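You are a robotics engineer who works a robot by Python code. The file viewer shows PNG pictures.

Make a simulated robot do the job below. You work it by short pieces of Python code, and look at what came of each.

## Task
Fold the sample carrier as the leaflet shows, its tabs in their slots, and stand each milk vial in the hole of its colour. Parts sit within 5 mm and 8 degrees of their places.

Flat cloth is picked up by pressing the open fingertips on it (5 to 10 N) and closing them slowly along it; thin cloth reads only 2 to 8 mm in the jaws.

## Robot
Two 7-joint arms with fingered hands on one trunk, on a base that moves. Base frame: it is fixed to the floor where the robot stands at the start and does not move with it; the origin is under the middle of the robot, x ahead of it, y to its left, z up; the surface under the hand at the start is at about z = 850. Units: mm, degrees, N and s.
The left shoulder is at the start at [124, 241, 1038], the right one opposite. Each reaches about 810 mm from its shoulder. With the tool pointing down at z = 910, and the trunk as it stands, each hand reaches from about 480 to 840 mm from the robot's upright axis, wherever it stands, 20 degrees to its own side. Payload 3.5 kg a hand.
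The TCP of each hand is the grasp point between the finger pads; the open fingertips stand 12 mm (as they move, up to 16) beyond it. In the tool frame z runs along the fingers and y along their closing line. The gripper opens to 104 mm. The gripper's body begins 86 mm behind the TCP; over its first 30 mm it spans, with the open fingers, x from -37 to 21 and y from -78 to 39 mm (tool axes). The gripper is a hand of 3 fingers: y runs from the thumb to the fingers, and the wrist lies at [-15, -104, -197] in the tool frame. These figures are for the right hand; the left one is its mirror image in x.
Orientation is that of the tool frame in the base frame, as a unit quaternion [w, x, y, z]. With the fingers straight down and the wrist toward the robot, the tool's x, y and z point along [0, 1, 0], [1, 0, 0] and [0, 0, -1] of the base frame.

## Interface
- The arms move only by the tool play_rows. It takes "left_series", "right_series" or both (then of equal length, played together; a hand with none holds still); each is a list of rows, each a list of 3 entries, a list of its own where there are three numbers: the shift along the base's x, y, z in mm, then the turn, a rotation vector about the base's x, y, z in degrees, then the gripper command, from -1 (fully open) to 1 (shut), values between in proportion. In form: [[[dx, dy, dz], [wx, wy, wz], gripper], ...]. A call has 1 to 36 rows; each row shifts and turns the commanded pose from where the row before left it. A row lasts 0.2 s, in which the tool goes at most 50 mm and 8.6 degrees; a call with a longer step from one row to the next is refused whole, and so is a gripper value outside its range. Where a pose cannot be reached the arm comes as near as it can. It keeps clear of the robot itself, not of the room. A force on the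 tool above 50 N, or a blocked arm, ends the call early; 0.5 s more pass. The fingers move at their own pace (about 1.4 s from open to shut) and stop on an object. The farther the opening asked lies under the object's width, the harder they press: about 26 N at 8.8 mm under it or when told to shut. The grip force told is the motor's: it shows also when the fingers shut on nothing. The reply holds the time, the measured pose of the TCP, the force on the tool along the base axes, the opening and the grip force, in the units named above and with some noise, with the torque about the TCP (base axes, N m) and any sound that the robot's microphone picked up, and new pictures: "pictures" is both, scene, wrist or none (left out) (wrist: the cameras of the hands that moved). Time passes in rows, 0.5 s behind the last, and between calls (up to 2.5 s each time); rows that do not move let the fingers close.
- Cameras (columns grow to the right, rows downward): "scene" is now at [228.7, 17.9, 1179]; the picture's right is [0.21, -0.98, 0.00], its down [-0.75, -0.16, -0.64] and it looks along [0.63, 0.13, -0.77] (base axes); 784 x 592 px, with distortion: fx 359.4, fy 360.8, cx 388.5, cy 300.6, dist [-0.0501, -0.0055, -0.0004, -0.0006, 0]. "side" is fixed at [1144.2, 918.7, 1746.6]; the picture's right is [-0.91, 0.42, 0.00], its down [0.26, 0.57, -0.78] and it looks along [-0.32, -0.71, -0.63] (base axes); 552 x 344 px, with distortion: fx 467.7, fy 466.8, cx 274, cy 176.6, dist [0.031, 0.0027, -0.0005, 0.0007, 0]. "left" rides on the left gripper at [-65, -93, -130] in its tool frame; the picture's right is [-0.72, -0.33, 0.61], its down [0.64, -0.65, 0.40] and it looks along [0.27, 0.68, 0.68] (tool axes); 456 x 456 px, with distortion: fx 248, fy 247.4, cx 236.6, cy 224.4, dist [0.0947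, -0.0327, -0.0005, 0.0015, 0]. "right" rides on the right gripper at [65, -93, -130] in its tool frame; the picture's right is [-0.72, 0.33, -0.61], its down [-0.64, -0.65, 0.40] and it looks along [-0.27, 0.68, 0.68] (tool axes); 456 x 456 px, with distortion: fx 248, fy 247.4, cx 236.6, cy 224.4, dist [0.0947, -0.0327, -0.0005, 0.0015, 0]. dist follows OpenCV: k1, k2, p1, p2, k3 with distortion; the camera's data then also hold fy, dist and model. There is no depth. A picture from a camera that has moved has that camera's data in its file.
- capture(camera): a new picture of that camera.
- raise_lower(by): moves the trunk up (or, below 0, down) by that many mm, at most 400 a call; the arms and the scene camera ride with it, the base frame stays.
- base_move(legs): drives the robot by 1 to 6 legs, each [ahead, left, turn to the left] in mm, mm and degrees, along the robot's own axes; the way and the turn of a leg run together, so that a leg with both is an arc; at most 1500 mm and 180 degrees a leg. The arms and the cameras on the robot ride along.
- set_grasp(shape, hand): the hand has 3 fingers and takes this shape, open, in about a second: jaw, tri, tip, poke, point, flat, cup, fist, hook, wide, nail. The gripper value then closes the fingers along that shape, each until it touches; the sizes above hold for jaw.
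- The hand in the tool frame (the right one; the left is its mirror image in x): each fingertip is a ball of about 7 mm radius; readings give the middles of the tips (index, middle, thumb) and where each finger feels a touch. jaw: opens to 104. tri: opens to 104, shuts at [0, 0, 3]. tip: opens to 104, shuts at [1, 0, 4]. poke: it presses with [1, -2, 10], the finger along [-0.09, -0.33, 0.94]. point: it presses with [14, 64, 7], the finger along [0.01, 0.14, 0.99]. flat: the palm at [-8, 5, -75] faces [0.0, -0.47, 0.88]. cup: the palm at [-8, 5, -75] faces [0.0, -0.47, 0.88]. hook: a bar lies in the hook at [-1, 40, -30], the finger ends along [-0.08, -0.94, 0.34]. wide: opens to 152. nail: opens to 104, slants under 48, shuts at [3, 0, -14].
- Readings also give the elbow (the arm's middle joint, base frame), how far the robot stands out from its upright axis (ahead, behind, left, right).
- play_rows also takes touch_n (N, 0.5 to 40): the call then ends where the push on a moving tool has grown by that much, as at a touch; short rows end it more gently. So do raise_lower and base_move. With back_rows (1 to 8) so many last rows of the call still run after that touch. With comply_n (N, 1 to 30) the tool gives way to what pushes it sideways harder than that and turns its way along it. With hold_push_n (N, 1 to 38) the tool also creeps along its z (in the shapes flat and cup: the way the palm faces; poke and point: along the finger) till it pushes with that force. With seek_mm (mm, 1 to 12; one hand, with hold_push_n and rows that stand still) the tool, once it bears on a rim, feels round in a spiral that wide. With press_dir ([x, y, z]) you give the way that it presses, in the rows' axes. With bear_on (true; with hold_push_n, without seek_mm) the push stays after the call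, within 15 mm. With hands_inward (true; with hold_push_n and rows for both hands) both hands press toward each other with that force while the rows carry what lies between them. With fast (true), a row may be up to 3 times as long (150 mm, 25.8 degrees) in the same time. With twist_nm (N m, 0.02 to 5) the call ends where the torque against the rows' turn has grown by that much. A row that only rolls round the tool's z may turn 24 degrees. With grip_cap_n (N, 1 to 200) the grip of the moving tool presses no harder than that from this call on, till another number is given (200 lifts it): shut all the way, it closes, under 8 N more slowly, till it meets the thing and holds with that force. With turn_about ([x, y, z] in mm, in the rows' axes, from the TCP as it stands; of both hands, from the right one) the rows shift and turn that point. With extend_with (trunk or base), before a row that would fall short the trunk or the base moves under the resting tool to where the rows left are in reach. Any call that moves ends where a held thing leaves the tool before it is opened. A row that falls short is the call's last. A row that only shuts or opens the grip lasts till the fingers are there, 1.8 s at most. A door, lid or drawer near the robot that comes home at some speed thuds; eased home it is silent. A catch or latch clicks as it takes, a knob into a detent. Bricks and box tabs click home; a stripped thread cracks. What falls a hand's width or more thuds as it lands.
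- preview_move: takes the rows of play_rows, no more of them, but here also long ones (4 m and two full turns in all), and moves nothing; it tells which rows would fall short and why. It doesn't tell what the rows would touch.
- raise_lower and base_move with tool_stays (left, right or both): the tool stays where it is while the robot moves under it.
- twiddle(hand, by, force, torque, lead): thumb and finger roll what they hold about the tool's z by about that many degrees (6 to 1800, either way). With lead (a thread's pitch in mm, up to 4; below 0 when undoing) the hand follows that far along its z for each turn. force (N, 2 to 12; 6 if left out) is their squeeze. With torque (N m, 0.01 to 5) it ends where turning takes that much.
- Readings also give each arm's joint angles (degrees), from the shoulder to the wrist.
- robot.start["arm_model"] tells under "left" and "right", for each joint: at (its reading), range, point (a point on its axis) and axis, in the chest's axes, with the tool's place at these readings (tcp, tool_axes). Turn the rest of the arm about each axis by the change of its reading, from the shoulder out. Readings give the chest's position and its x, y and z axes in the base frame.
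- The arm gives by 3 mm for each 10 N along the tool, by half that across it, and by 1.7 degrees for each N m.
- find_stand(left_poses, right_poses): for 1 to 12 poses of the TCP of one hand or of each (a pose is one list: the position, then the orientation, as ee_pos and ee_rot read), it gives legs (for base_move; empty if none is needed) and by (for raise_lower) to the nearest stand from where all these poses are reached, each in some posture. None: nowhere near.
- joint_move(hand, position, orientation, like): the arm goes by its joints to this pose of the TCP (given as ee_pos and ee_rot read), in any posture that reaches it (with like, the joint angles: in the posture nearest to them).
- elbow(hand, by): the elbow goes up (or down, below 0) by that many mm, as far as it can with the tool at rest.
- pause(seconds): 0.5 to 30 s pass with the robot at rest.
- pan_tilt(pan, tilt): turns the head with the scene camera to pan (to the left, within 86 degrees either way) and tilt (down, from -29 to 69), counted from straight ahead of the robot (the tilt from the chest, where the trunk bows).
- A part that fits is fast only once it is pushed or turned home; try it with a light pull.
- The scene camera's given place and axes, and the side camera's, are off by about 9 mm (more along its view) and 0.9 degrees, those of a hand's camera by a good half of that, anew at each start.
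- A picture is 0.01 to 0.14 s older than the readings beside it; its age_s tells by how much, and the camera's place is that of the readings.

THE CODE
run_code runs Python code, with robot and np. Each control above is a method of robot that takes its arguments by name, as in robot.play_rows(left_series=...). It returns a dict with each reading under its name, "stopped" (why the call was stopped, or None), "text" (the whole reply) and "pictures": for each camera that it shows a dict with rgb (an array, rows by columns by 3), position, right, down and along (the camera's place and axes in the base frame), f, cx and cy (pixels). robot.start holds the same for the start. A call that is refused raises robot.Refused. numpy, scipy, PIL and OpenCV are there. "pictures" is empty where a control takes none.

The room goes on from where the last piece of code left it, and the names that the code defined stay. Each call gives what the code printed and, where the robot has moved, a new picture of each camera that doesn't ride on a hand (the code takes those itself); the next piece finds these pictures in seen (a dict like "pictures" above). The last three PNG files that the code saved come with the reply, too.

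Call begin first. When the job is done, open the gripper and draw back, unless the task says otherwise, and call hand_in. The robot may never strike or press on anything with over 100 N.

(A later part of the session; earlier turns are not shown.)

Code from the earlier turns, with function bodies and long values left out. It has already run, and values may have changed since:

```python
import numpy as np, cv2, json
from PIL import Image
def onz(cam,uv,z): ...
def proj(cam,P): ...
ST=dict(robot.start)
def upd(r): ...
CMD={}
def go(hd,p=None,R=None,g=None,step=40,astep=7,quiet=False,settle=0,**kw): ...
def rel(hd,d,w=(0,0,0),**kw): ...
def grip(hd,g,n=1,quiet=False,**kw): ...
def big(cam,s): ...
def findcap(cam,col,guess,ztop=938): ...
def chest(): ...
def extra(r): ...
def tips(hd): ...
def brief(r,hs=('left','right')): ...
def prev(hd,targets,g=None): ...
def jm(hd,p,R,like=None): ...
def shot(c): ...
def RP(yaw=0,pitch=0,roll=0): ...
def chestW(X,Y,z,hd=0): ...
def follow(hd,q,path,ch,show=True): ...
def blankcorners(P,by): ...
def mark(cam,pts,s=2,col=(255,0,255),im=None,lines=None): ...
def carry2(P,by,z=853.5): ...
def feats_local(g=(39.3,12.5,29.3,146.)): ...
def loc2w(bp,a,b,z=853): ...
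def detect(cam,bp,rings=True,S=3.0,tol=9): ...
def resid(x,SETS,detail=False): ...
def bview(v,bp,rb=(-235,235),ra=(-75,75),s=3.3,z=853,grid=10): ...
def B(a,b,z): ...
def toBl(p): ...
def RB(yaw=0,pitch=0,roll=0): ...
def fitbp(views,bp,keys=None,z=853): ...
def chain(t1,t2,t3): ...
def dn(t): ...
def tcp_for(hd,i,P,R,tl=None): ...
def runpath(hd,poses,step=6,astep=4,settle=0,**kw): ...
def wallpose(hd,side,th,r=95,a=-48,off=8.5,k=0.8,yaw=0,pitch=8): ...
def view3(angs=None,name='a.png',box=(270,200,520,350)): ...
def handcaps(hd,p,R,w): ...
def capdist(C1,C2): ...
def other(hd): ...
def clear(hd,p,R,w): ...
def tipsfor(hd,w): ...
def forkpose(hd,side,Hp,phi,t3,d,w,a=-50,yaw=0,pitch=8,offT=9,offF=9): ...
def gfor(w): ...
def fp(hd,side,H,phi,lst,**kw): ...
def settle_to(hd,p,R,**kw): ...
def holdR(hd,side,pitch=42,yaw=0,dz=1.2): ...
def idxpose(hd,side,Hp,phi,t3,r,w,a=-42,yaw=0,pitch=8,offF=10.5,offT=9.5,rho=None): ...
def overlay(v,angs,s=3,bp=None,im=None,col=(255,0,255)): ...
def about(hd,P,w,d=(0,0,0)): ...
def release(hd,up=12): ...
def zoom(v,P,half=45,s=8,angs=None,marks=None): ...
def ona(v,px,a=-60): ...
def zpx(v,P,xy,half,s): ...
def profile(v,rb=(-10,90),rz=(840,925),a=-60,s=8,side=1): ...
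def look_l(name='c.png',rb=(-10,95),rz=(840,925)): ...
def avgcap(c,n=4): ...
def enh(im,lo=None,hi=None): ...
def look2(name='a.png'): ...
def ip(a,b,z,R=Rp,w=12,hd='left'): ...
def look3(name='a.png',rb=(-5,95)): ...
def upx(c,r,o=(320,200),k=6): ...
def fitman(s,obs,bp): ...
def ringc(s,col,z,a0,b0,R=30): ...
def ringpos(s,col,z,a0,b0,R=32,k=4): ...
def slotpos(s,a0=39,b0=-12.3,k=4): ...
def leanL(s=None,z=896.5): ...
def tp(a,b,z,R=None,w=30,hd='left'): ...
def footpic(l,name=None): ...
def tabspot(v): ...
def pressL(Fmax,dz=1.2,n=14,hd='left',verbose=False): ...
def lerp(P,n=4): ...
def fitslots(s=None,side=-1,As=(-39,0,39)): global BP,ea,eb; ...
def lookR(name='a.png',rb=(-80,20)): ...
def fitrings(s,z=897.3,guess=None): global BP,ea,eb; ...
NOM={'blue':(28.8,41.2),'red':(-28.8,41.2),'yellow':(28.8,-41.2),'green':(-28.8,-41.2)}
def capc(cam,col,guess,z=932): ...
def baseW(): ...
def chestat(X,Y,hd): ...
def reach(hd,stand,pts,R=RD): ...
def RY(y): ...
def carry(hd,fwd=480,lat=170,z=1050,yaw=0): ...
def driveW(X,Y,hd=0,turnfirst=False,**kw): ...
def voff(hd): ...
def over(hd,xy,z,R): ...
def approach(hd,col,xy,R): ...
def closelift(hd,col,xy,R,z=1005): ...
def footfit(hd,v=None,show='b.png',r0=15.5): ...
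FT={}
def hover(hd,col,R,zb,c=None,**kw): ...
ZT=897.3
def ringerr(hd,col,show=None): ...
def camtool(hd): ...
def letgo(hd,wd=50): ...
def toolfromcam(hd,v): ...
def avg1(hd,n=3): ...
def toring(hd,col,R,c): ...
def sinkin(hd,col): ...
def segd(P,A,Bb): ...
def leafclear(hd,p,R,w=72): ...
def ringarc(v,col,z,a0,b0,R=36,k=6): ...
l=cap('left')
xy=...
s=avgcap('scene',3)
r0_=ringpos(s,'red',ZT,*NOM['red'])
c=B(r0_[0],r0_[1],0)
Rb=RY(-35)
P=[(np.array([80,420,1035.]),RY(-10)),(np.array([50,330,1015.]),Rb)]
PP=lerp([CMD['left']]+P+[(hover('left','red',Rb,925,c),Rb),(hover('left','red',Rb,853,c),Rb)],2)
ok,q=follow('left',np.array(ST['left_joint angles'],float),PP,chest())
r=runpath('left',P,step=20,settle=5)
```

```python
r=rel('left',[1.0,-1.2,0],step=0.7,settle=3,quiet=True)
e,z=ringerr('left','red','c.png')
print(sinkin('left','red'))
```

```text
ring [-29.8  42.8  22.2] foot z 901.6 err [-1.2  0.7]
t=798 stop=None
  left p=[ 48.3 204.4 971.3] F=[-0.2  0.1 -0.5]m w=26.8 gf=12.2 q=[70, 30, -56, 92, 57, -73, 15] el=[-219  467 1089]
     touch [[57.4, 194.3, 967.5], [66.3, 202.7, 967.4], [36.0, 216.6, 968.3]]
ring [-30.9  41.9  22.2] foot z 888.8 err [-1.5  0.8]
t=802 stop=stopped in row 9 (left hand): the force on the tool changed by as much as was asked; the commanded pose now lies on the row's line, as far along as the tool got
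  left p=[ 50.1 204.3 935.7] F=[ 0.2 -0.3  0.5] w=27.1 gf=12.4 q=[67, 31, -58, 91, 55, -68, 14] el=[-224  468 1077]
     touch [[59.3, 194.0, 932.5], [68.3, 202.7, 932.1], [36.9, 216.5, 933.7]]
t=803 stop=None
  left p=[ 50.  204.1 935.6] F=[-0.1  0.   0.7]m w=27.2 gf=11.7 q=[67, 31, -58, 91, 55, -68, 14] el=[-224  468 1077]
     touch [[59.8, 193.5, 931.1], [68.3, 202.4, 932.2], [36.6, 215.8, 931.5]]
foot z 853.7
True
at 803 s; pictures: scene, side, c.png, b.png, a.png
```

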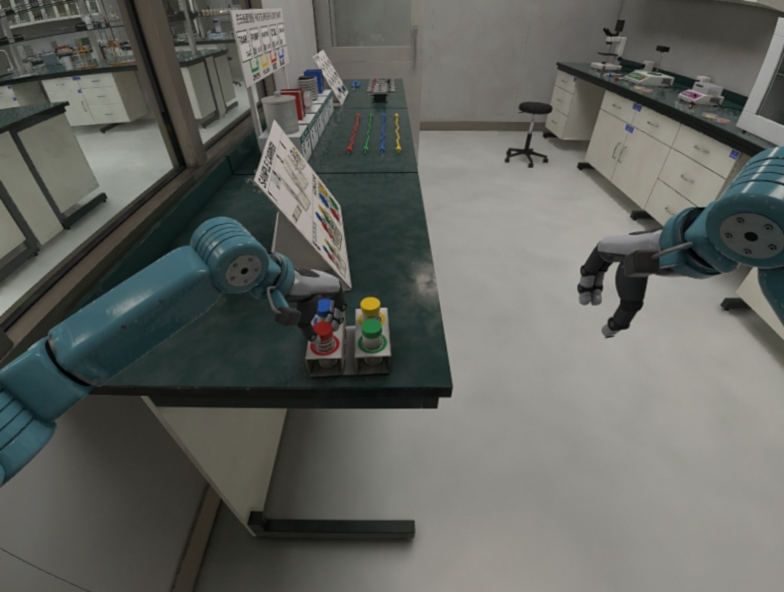

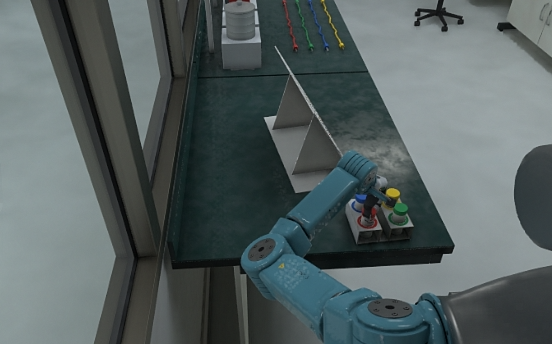

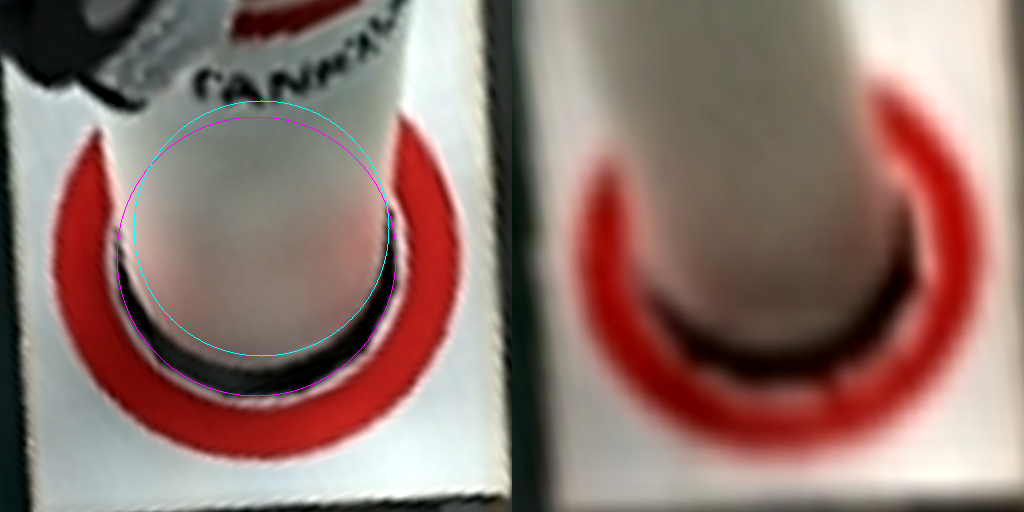

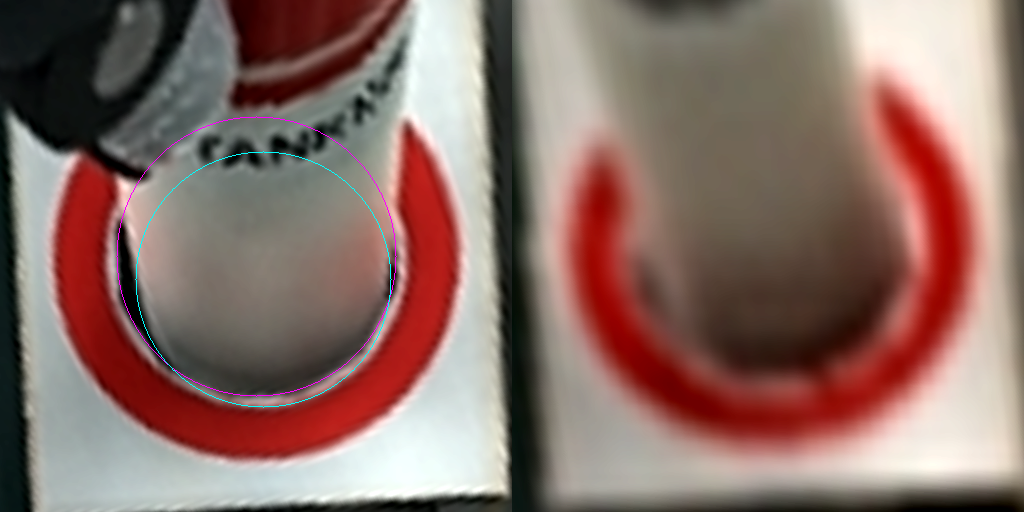

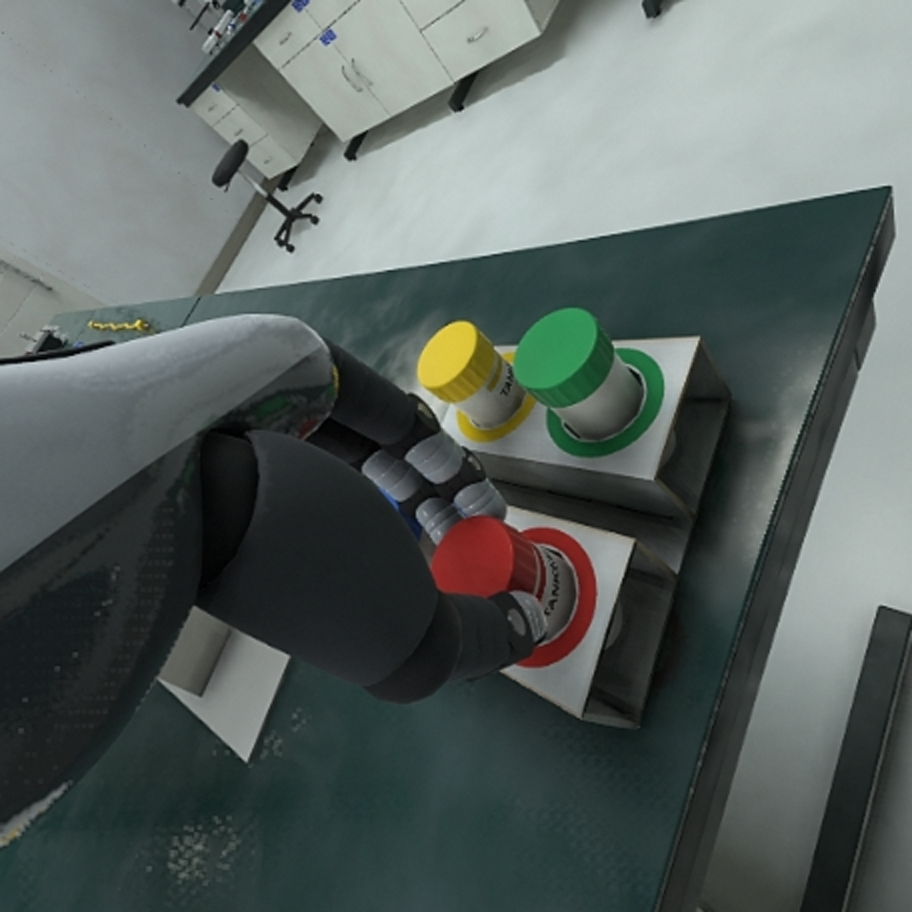

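```python
letgo('left',44)
l0=avg1('left',2)
Ri=RP(-10,45,0)
P=[(np.array([-70,290,1010.]),RY(-15),gfor(60)),(np.array([-85,270,930.]),Ri),(np.array([-80,262,865.]),Ri)]
prev('left',[p[:2] for p in P])
ok,q=follow('left',np.array(ST['left_joint angles'],float),lerp([CMD['left']]+[p[:2] for p in P],2),chest())
Image.fromarray(big(l0,2)).save('a.png')
```

```text
t=805 stop=None
  left p=[ 50.2 204.3 935.4] F=[ 0.  -0.   0.3]m w=44.3 gf=0.1 q=[67, 31, -58, 91, 55, -68, 14] el=[-224  468 1077]
t=808 stop=None
  left p=[  50.1  205.  1009.7] F=[-0.  -0.1 -0.1]m w=44.3 gf=0.1 q=[74, 30, -54, 92, 60, -77, 16] el=[-211  463 1109]
every row is in reach
    [68, 41, -52, 113, 55, -83, 33] e 0 0 el [-248.  516. 1102.]
    [63, 53, -49, 130, 53, -88, 47] e 0 0 el [-292.  560. 1106.]
    [44, 60, -54, 141, 14, -69, 63] e 5 1 el [-354.  584. 1076.]
    [22, 58, -61, 136, -44, -59, 88] e 0 0 el [-408.  574. 1030.]
    [20, 55, -63, 130, -50, -57, 92] e 0 0 el [-412.  564. 1016.]
    [19, 51, -64, 123, -56, -55, 96] e 0 0 el [-414.  553. 1002.]
at 808 s; pictures: scene, side, a.png
```

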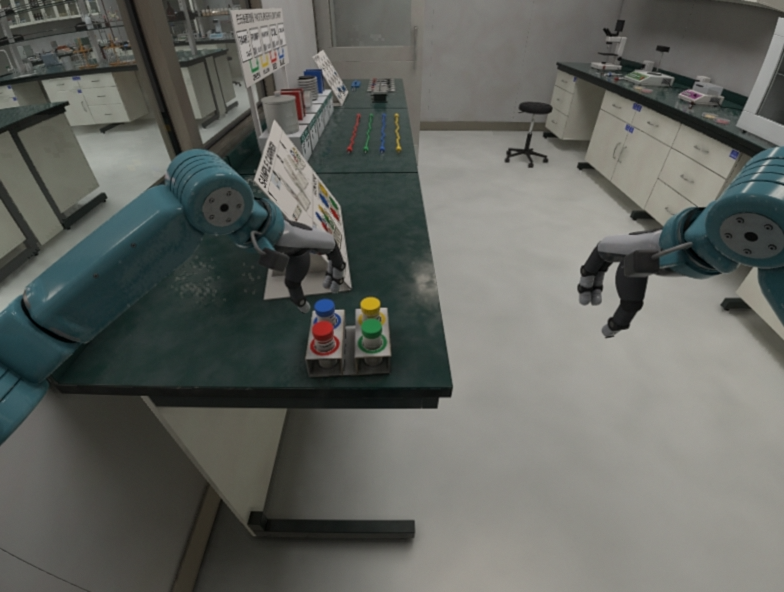

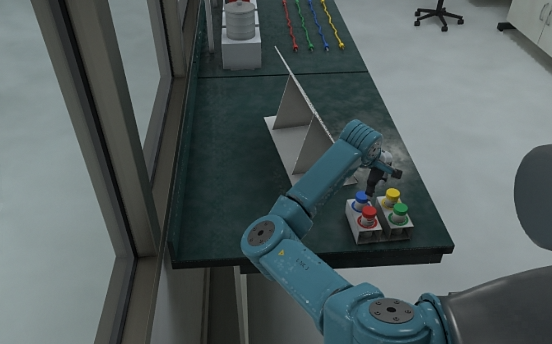

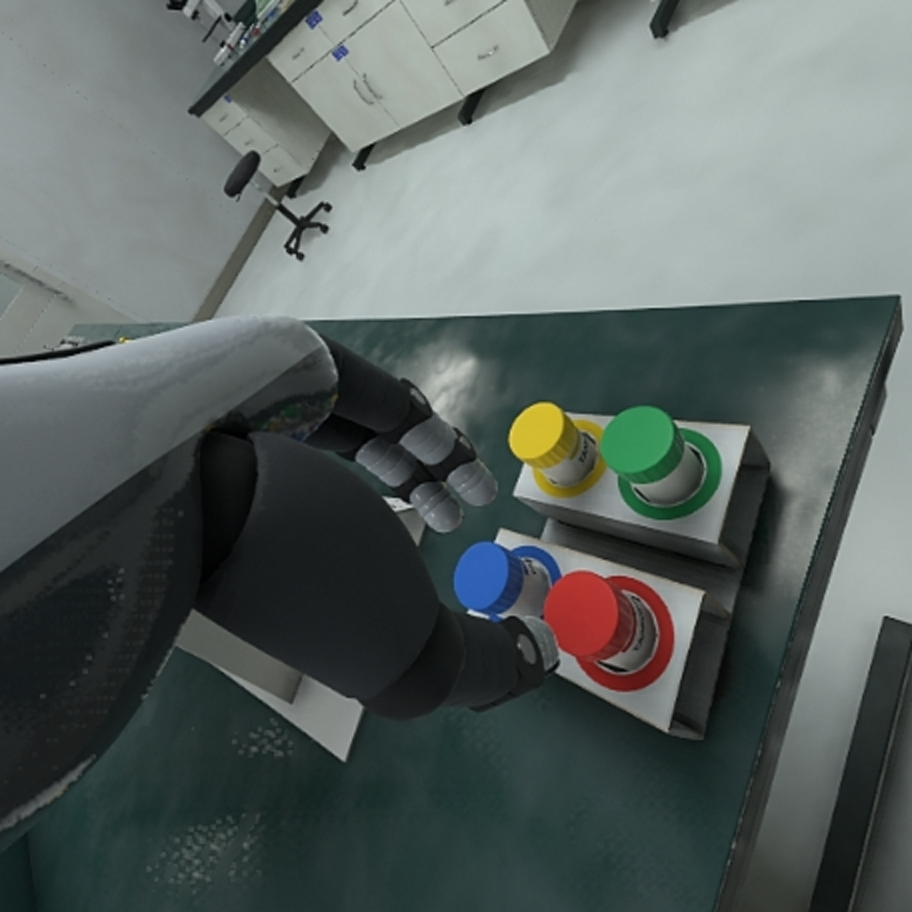

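```python
r=driveW(-635,90,0);assert not r['stopped']
P=[(np.array([-85,262,990.]),RP(-15,70,0),gfor(70)),(np.array([-90,262,930.]),Ri),(np.array([-85,262,865.]),Ri)]
t=prev('left',[p[:2] for p in P])
r=runpath('left',P,step=20,settle=3);brief(r,('left',))
l=avgcap('left',4)
Image.fromarray(enh(profile(l,(-90,90),(835,955),s=7),0,190)).save('a.png')
Image.fromarray(big(l,2)).save('b.png')
s=avgcap('scene',3)
for col in NOM:
    xy_,ar=findcap(s,col,B(*NOM[col],0),ztop=941) if False else (None,None)
px=proj(s,[B(0,0,900)])[0].round().astype(int)
Image.fromarray(enh(cv2.resize(s['rgb'][px[1]-55:px[1]+50,px[0]-65:px[0]+65],None,fx=7,fy=7,interpolation=cv2.INTER_CUBIC),10,200)).save('c.png')
```

```text
base [-634.    92.8    0.4] None
every row is in reach
t=814 stop=None
  left p=[-85.1 262.9 863.5] F=[ 0.3  0.1 -0.3]m w=69.0 gf=0.1 q=[18, 37, -43, 108, -42, -35, 79] el=[-503  496  956]
at 814 s; pictures: scene, side, a.png, b.png, c.png
```

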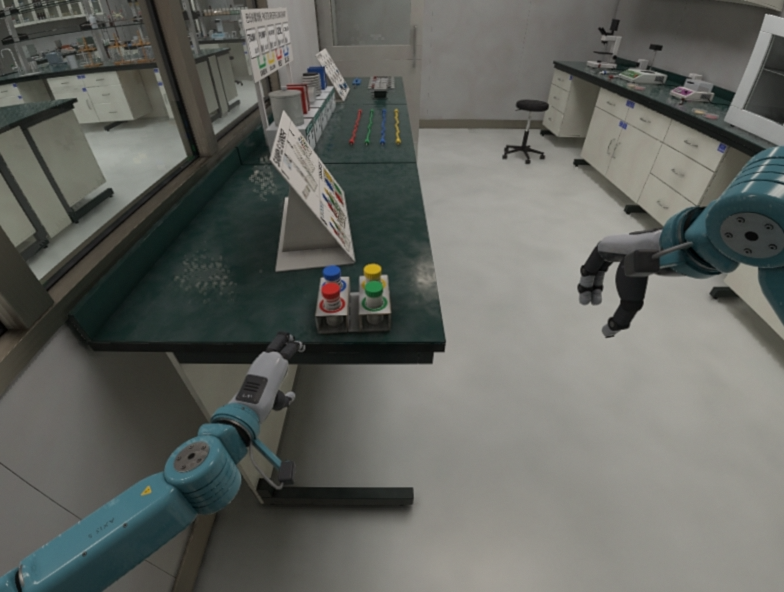

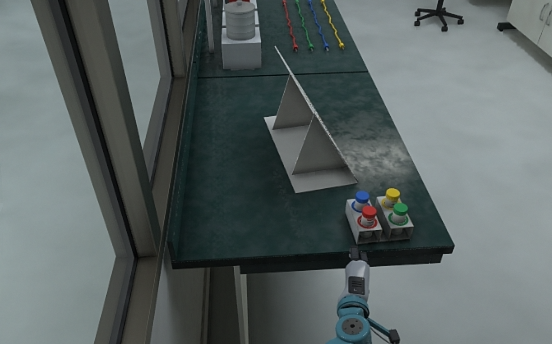

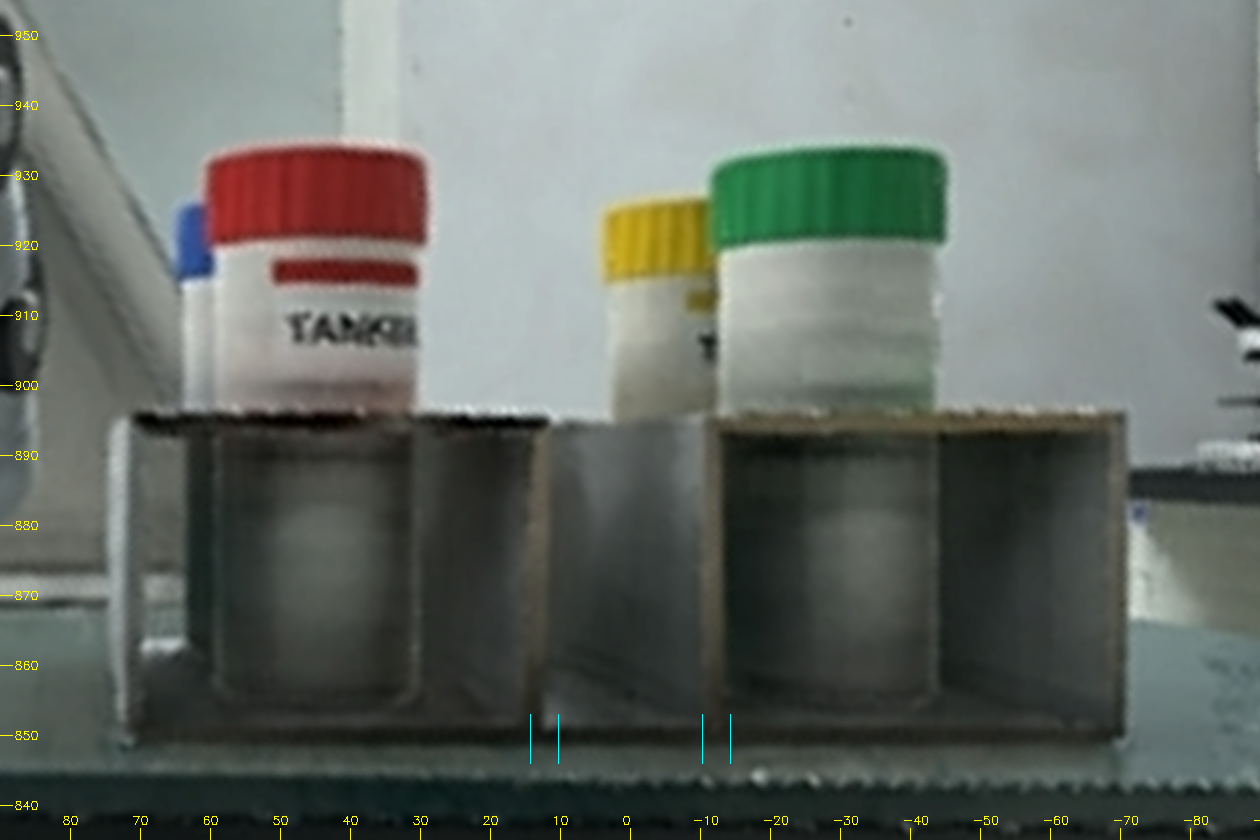

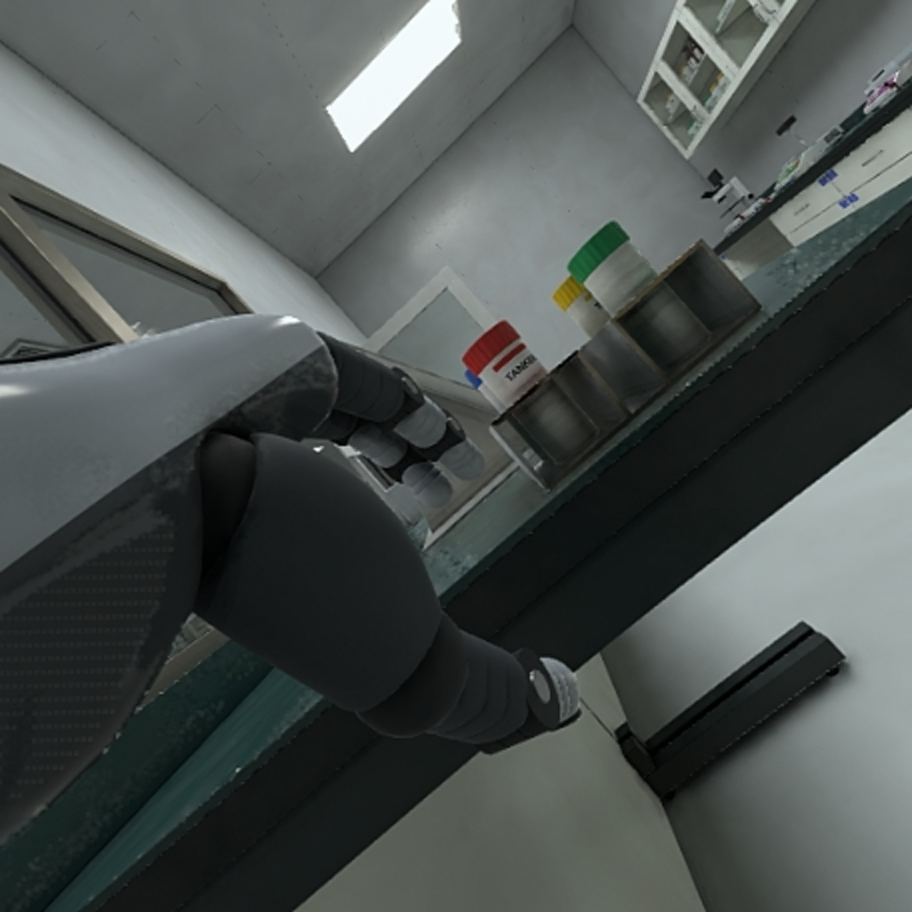

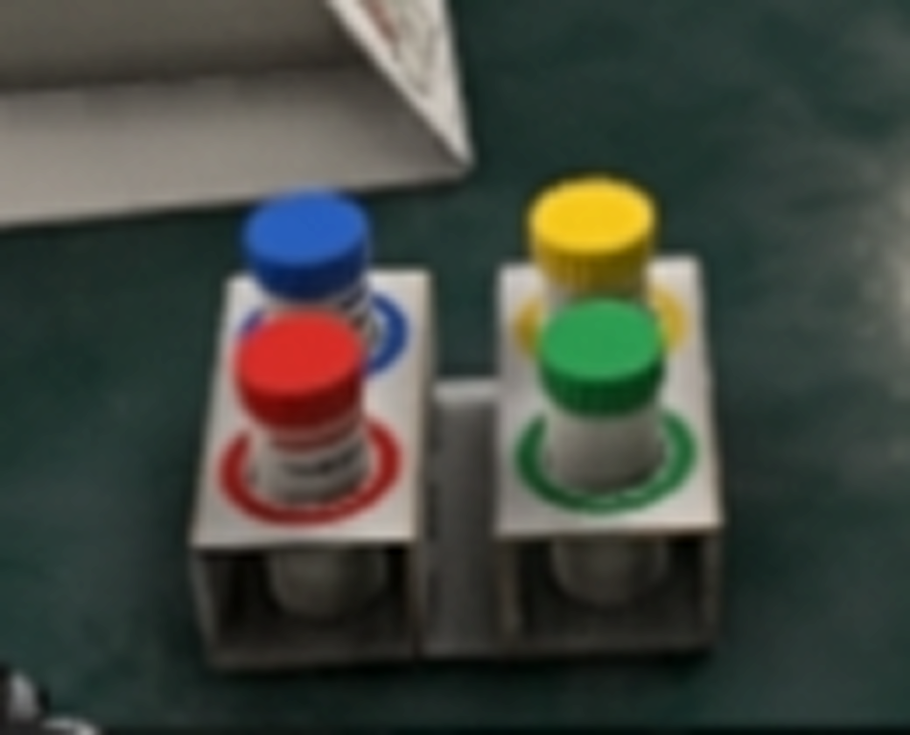

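```python
r=runpath('left',[(np.array([-115,275,930.]),Ri),(np.array([-140,310,1000.]),RP(-10,65,0),-1)],step=20,settle=4);brief(r,('left',))
r=grip('right',-1,n=5)
r=upd(robot.pause(seconds=10));print(extra(r),r['left_gripper_width'],r['right_gripper_width'])
s=avgcap('scene',3);px=proj(s,[B(0,0,900)])[0].round().astype(int)
Image.fromarray(enh(cv2.resize(s['rgb'][px[1]-55:px[1]+50,px[0]-65:px[0]+65],None,fx=7,fy=7,interpolation=cv2.INTER_CUBIC),10,200)).save('c.png')
```

```text
t=816 stop=None
  left p=[-141.4  309.5  999.1] F=[-0.2 -0.  -0.3]m w=101.7 gf=0.0 q=[40, 60, -42, 137, 19, -66, 57] el=[-465  581 1075]
t=822 stop=None
  right p=[-138.5 -171.  1049.8] F=[-0.   0.1  0.1]m w=97.0 gf=0.1 q=[57, 47, -29, 122, 49, -103, 43] el=[-389 -360 1083]
[] 101.7 97.0
at 833 s; pictures: scene, side, c.png
```

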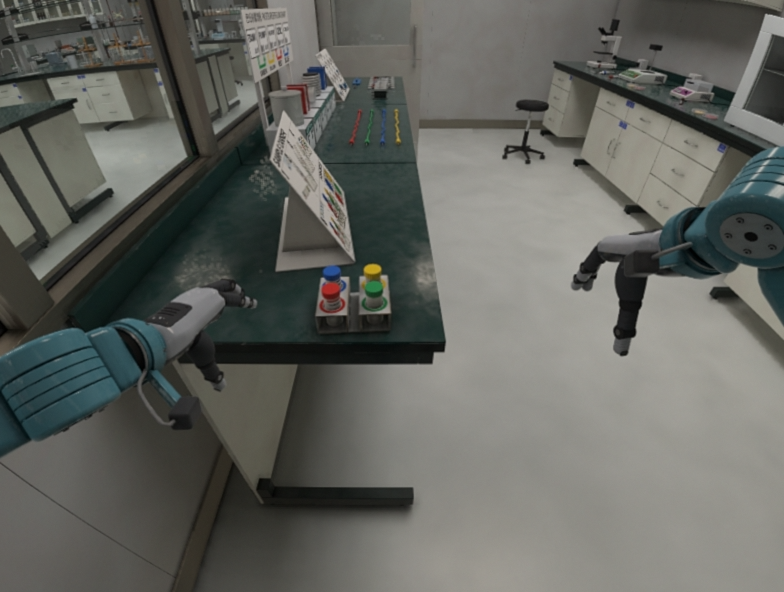

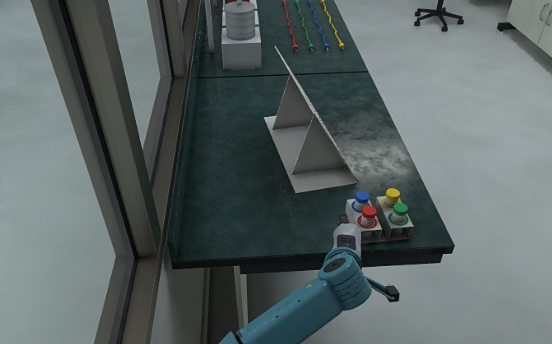

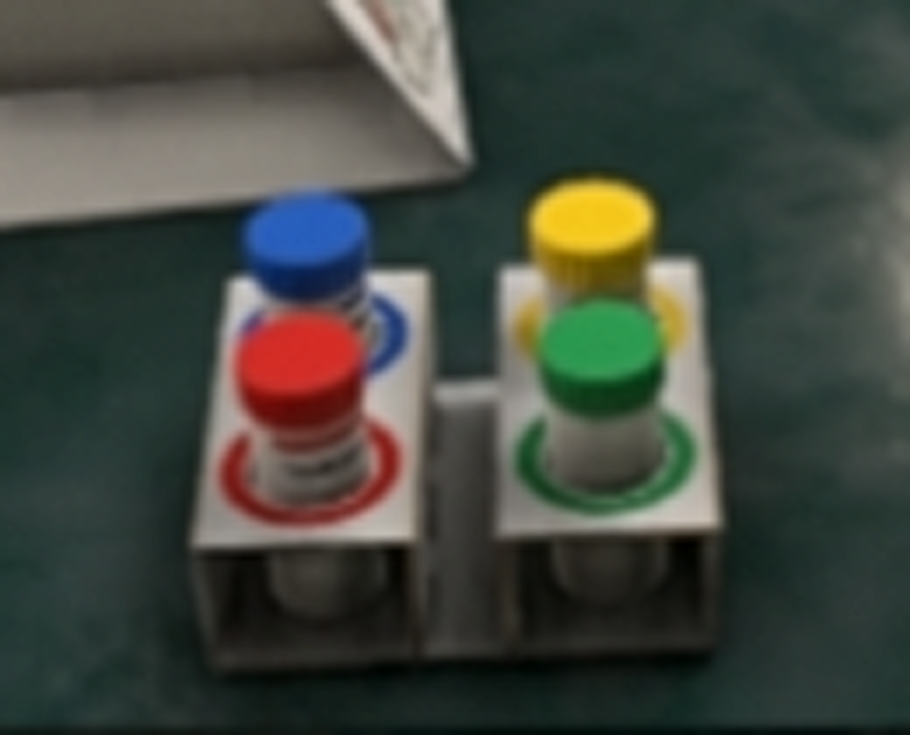

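Request:
hand_in()

```text
Handed in.
```

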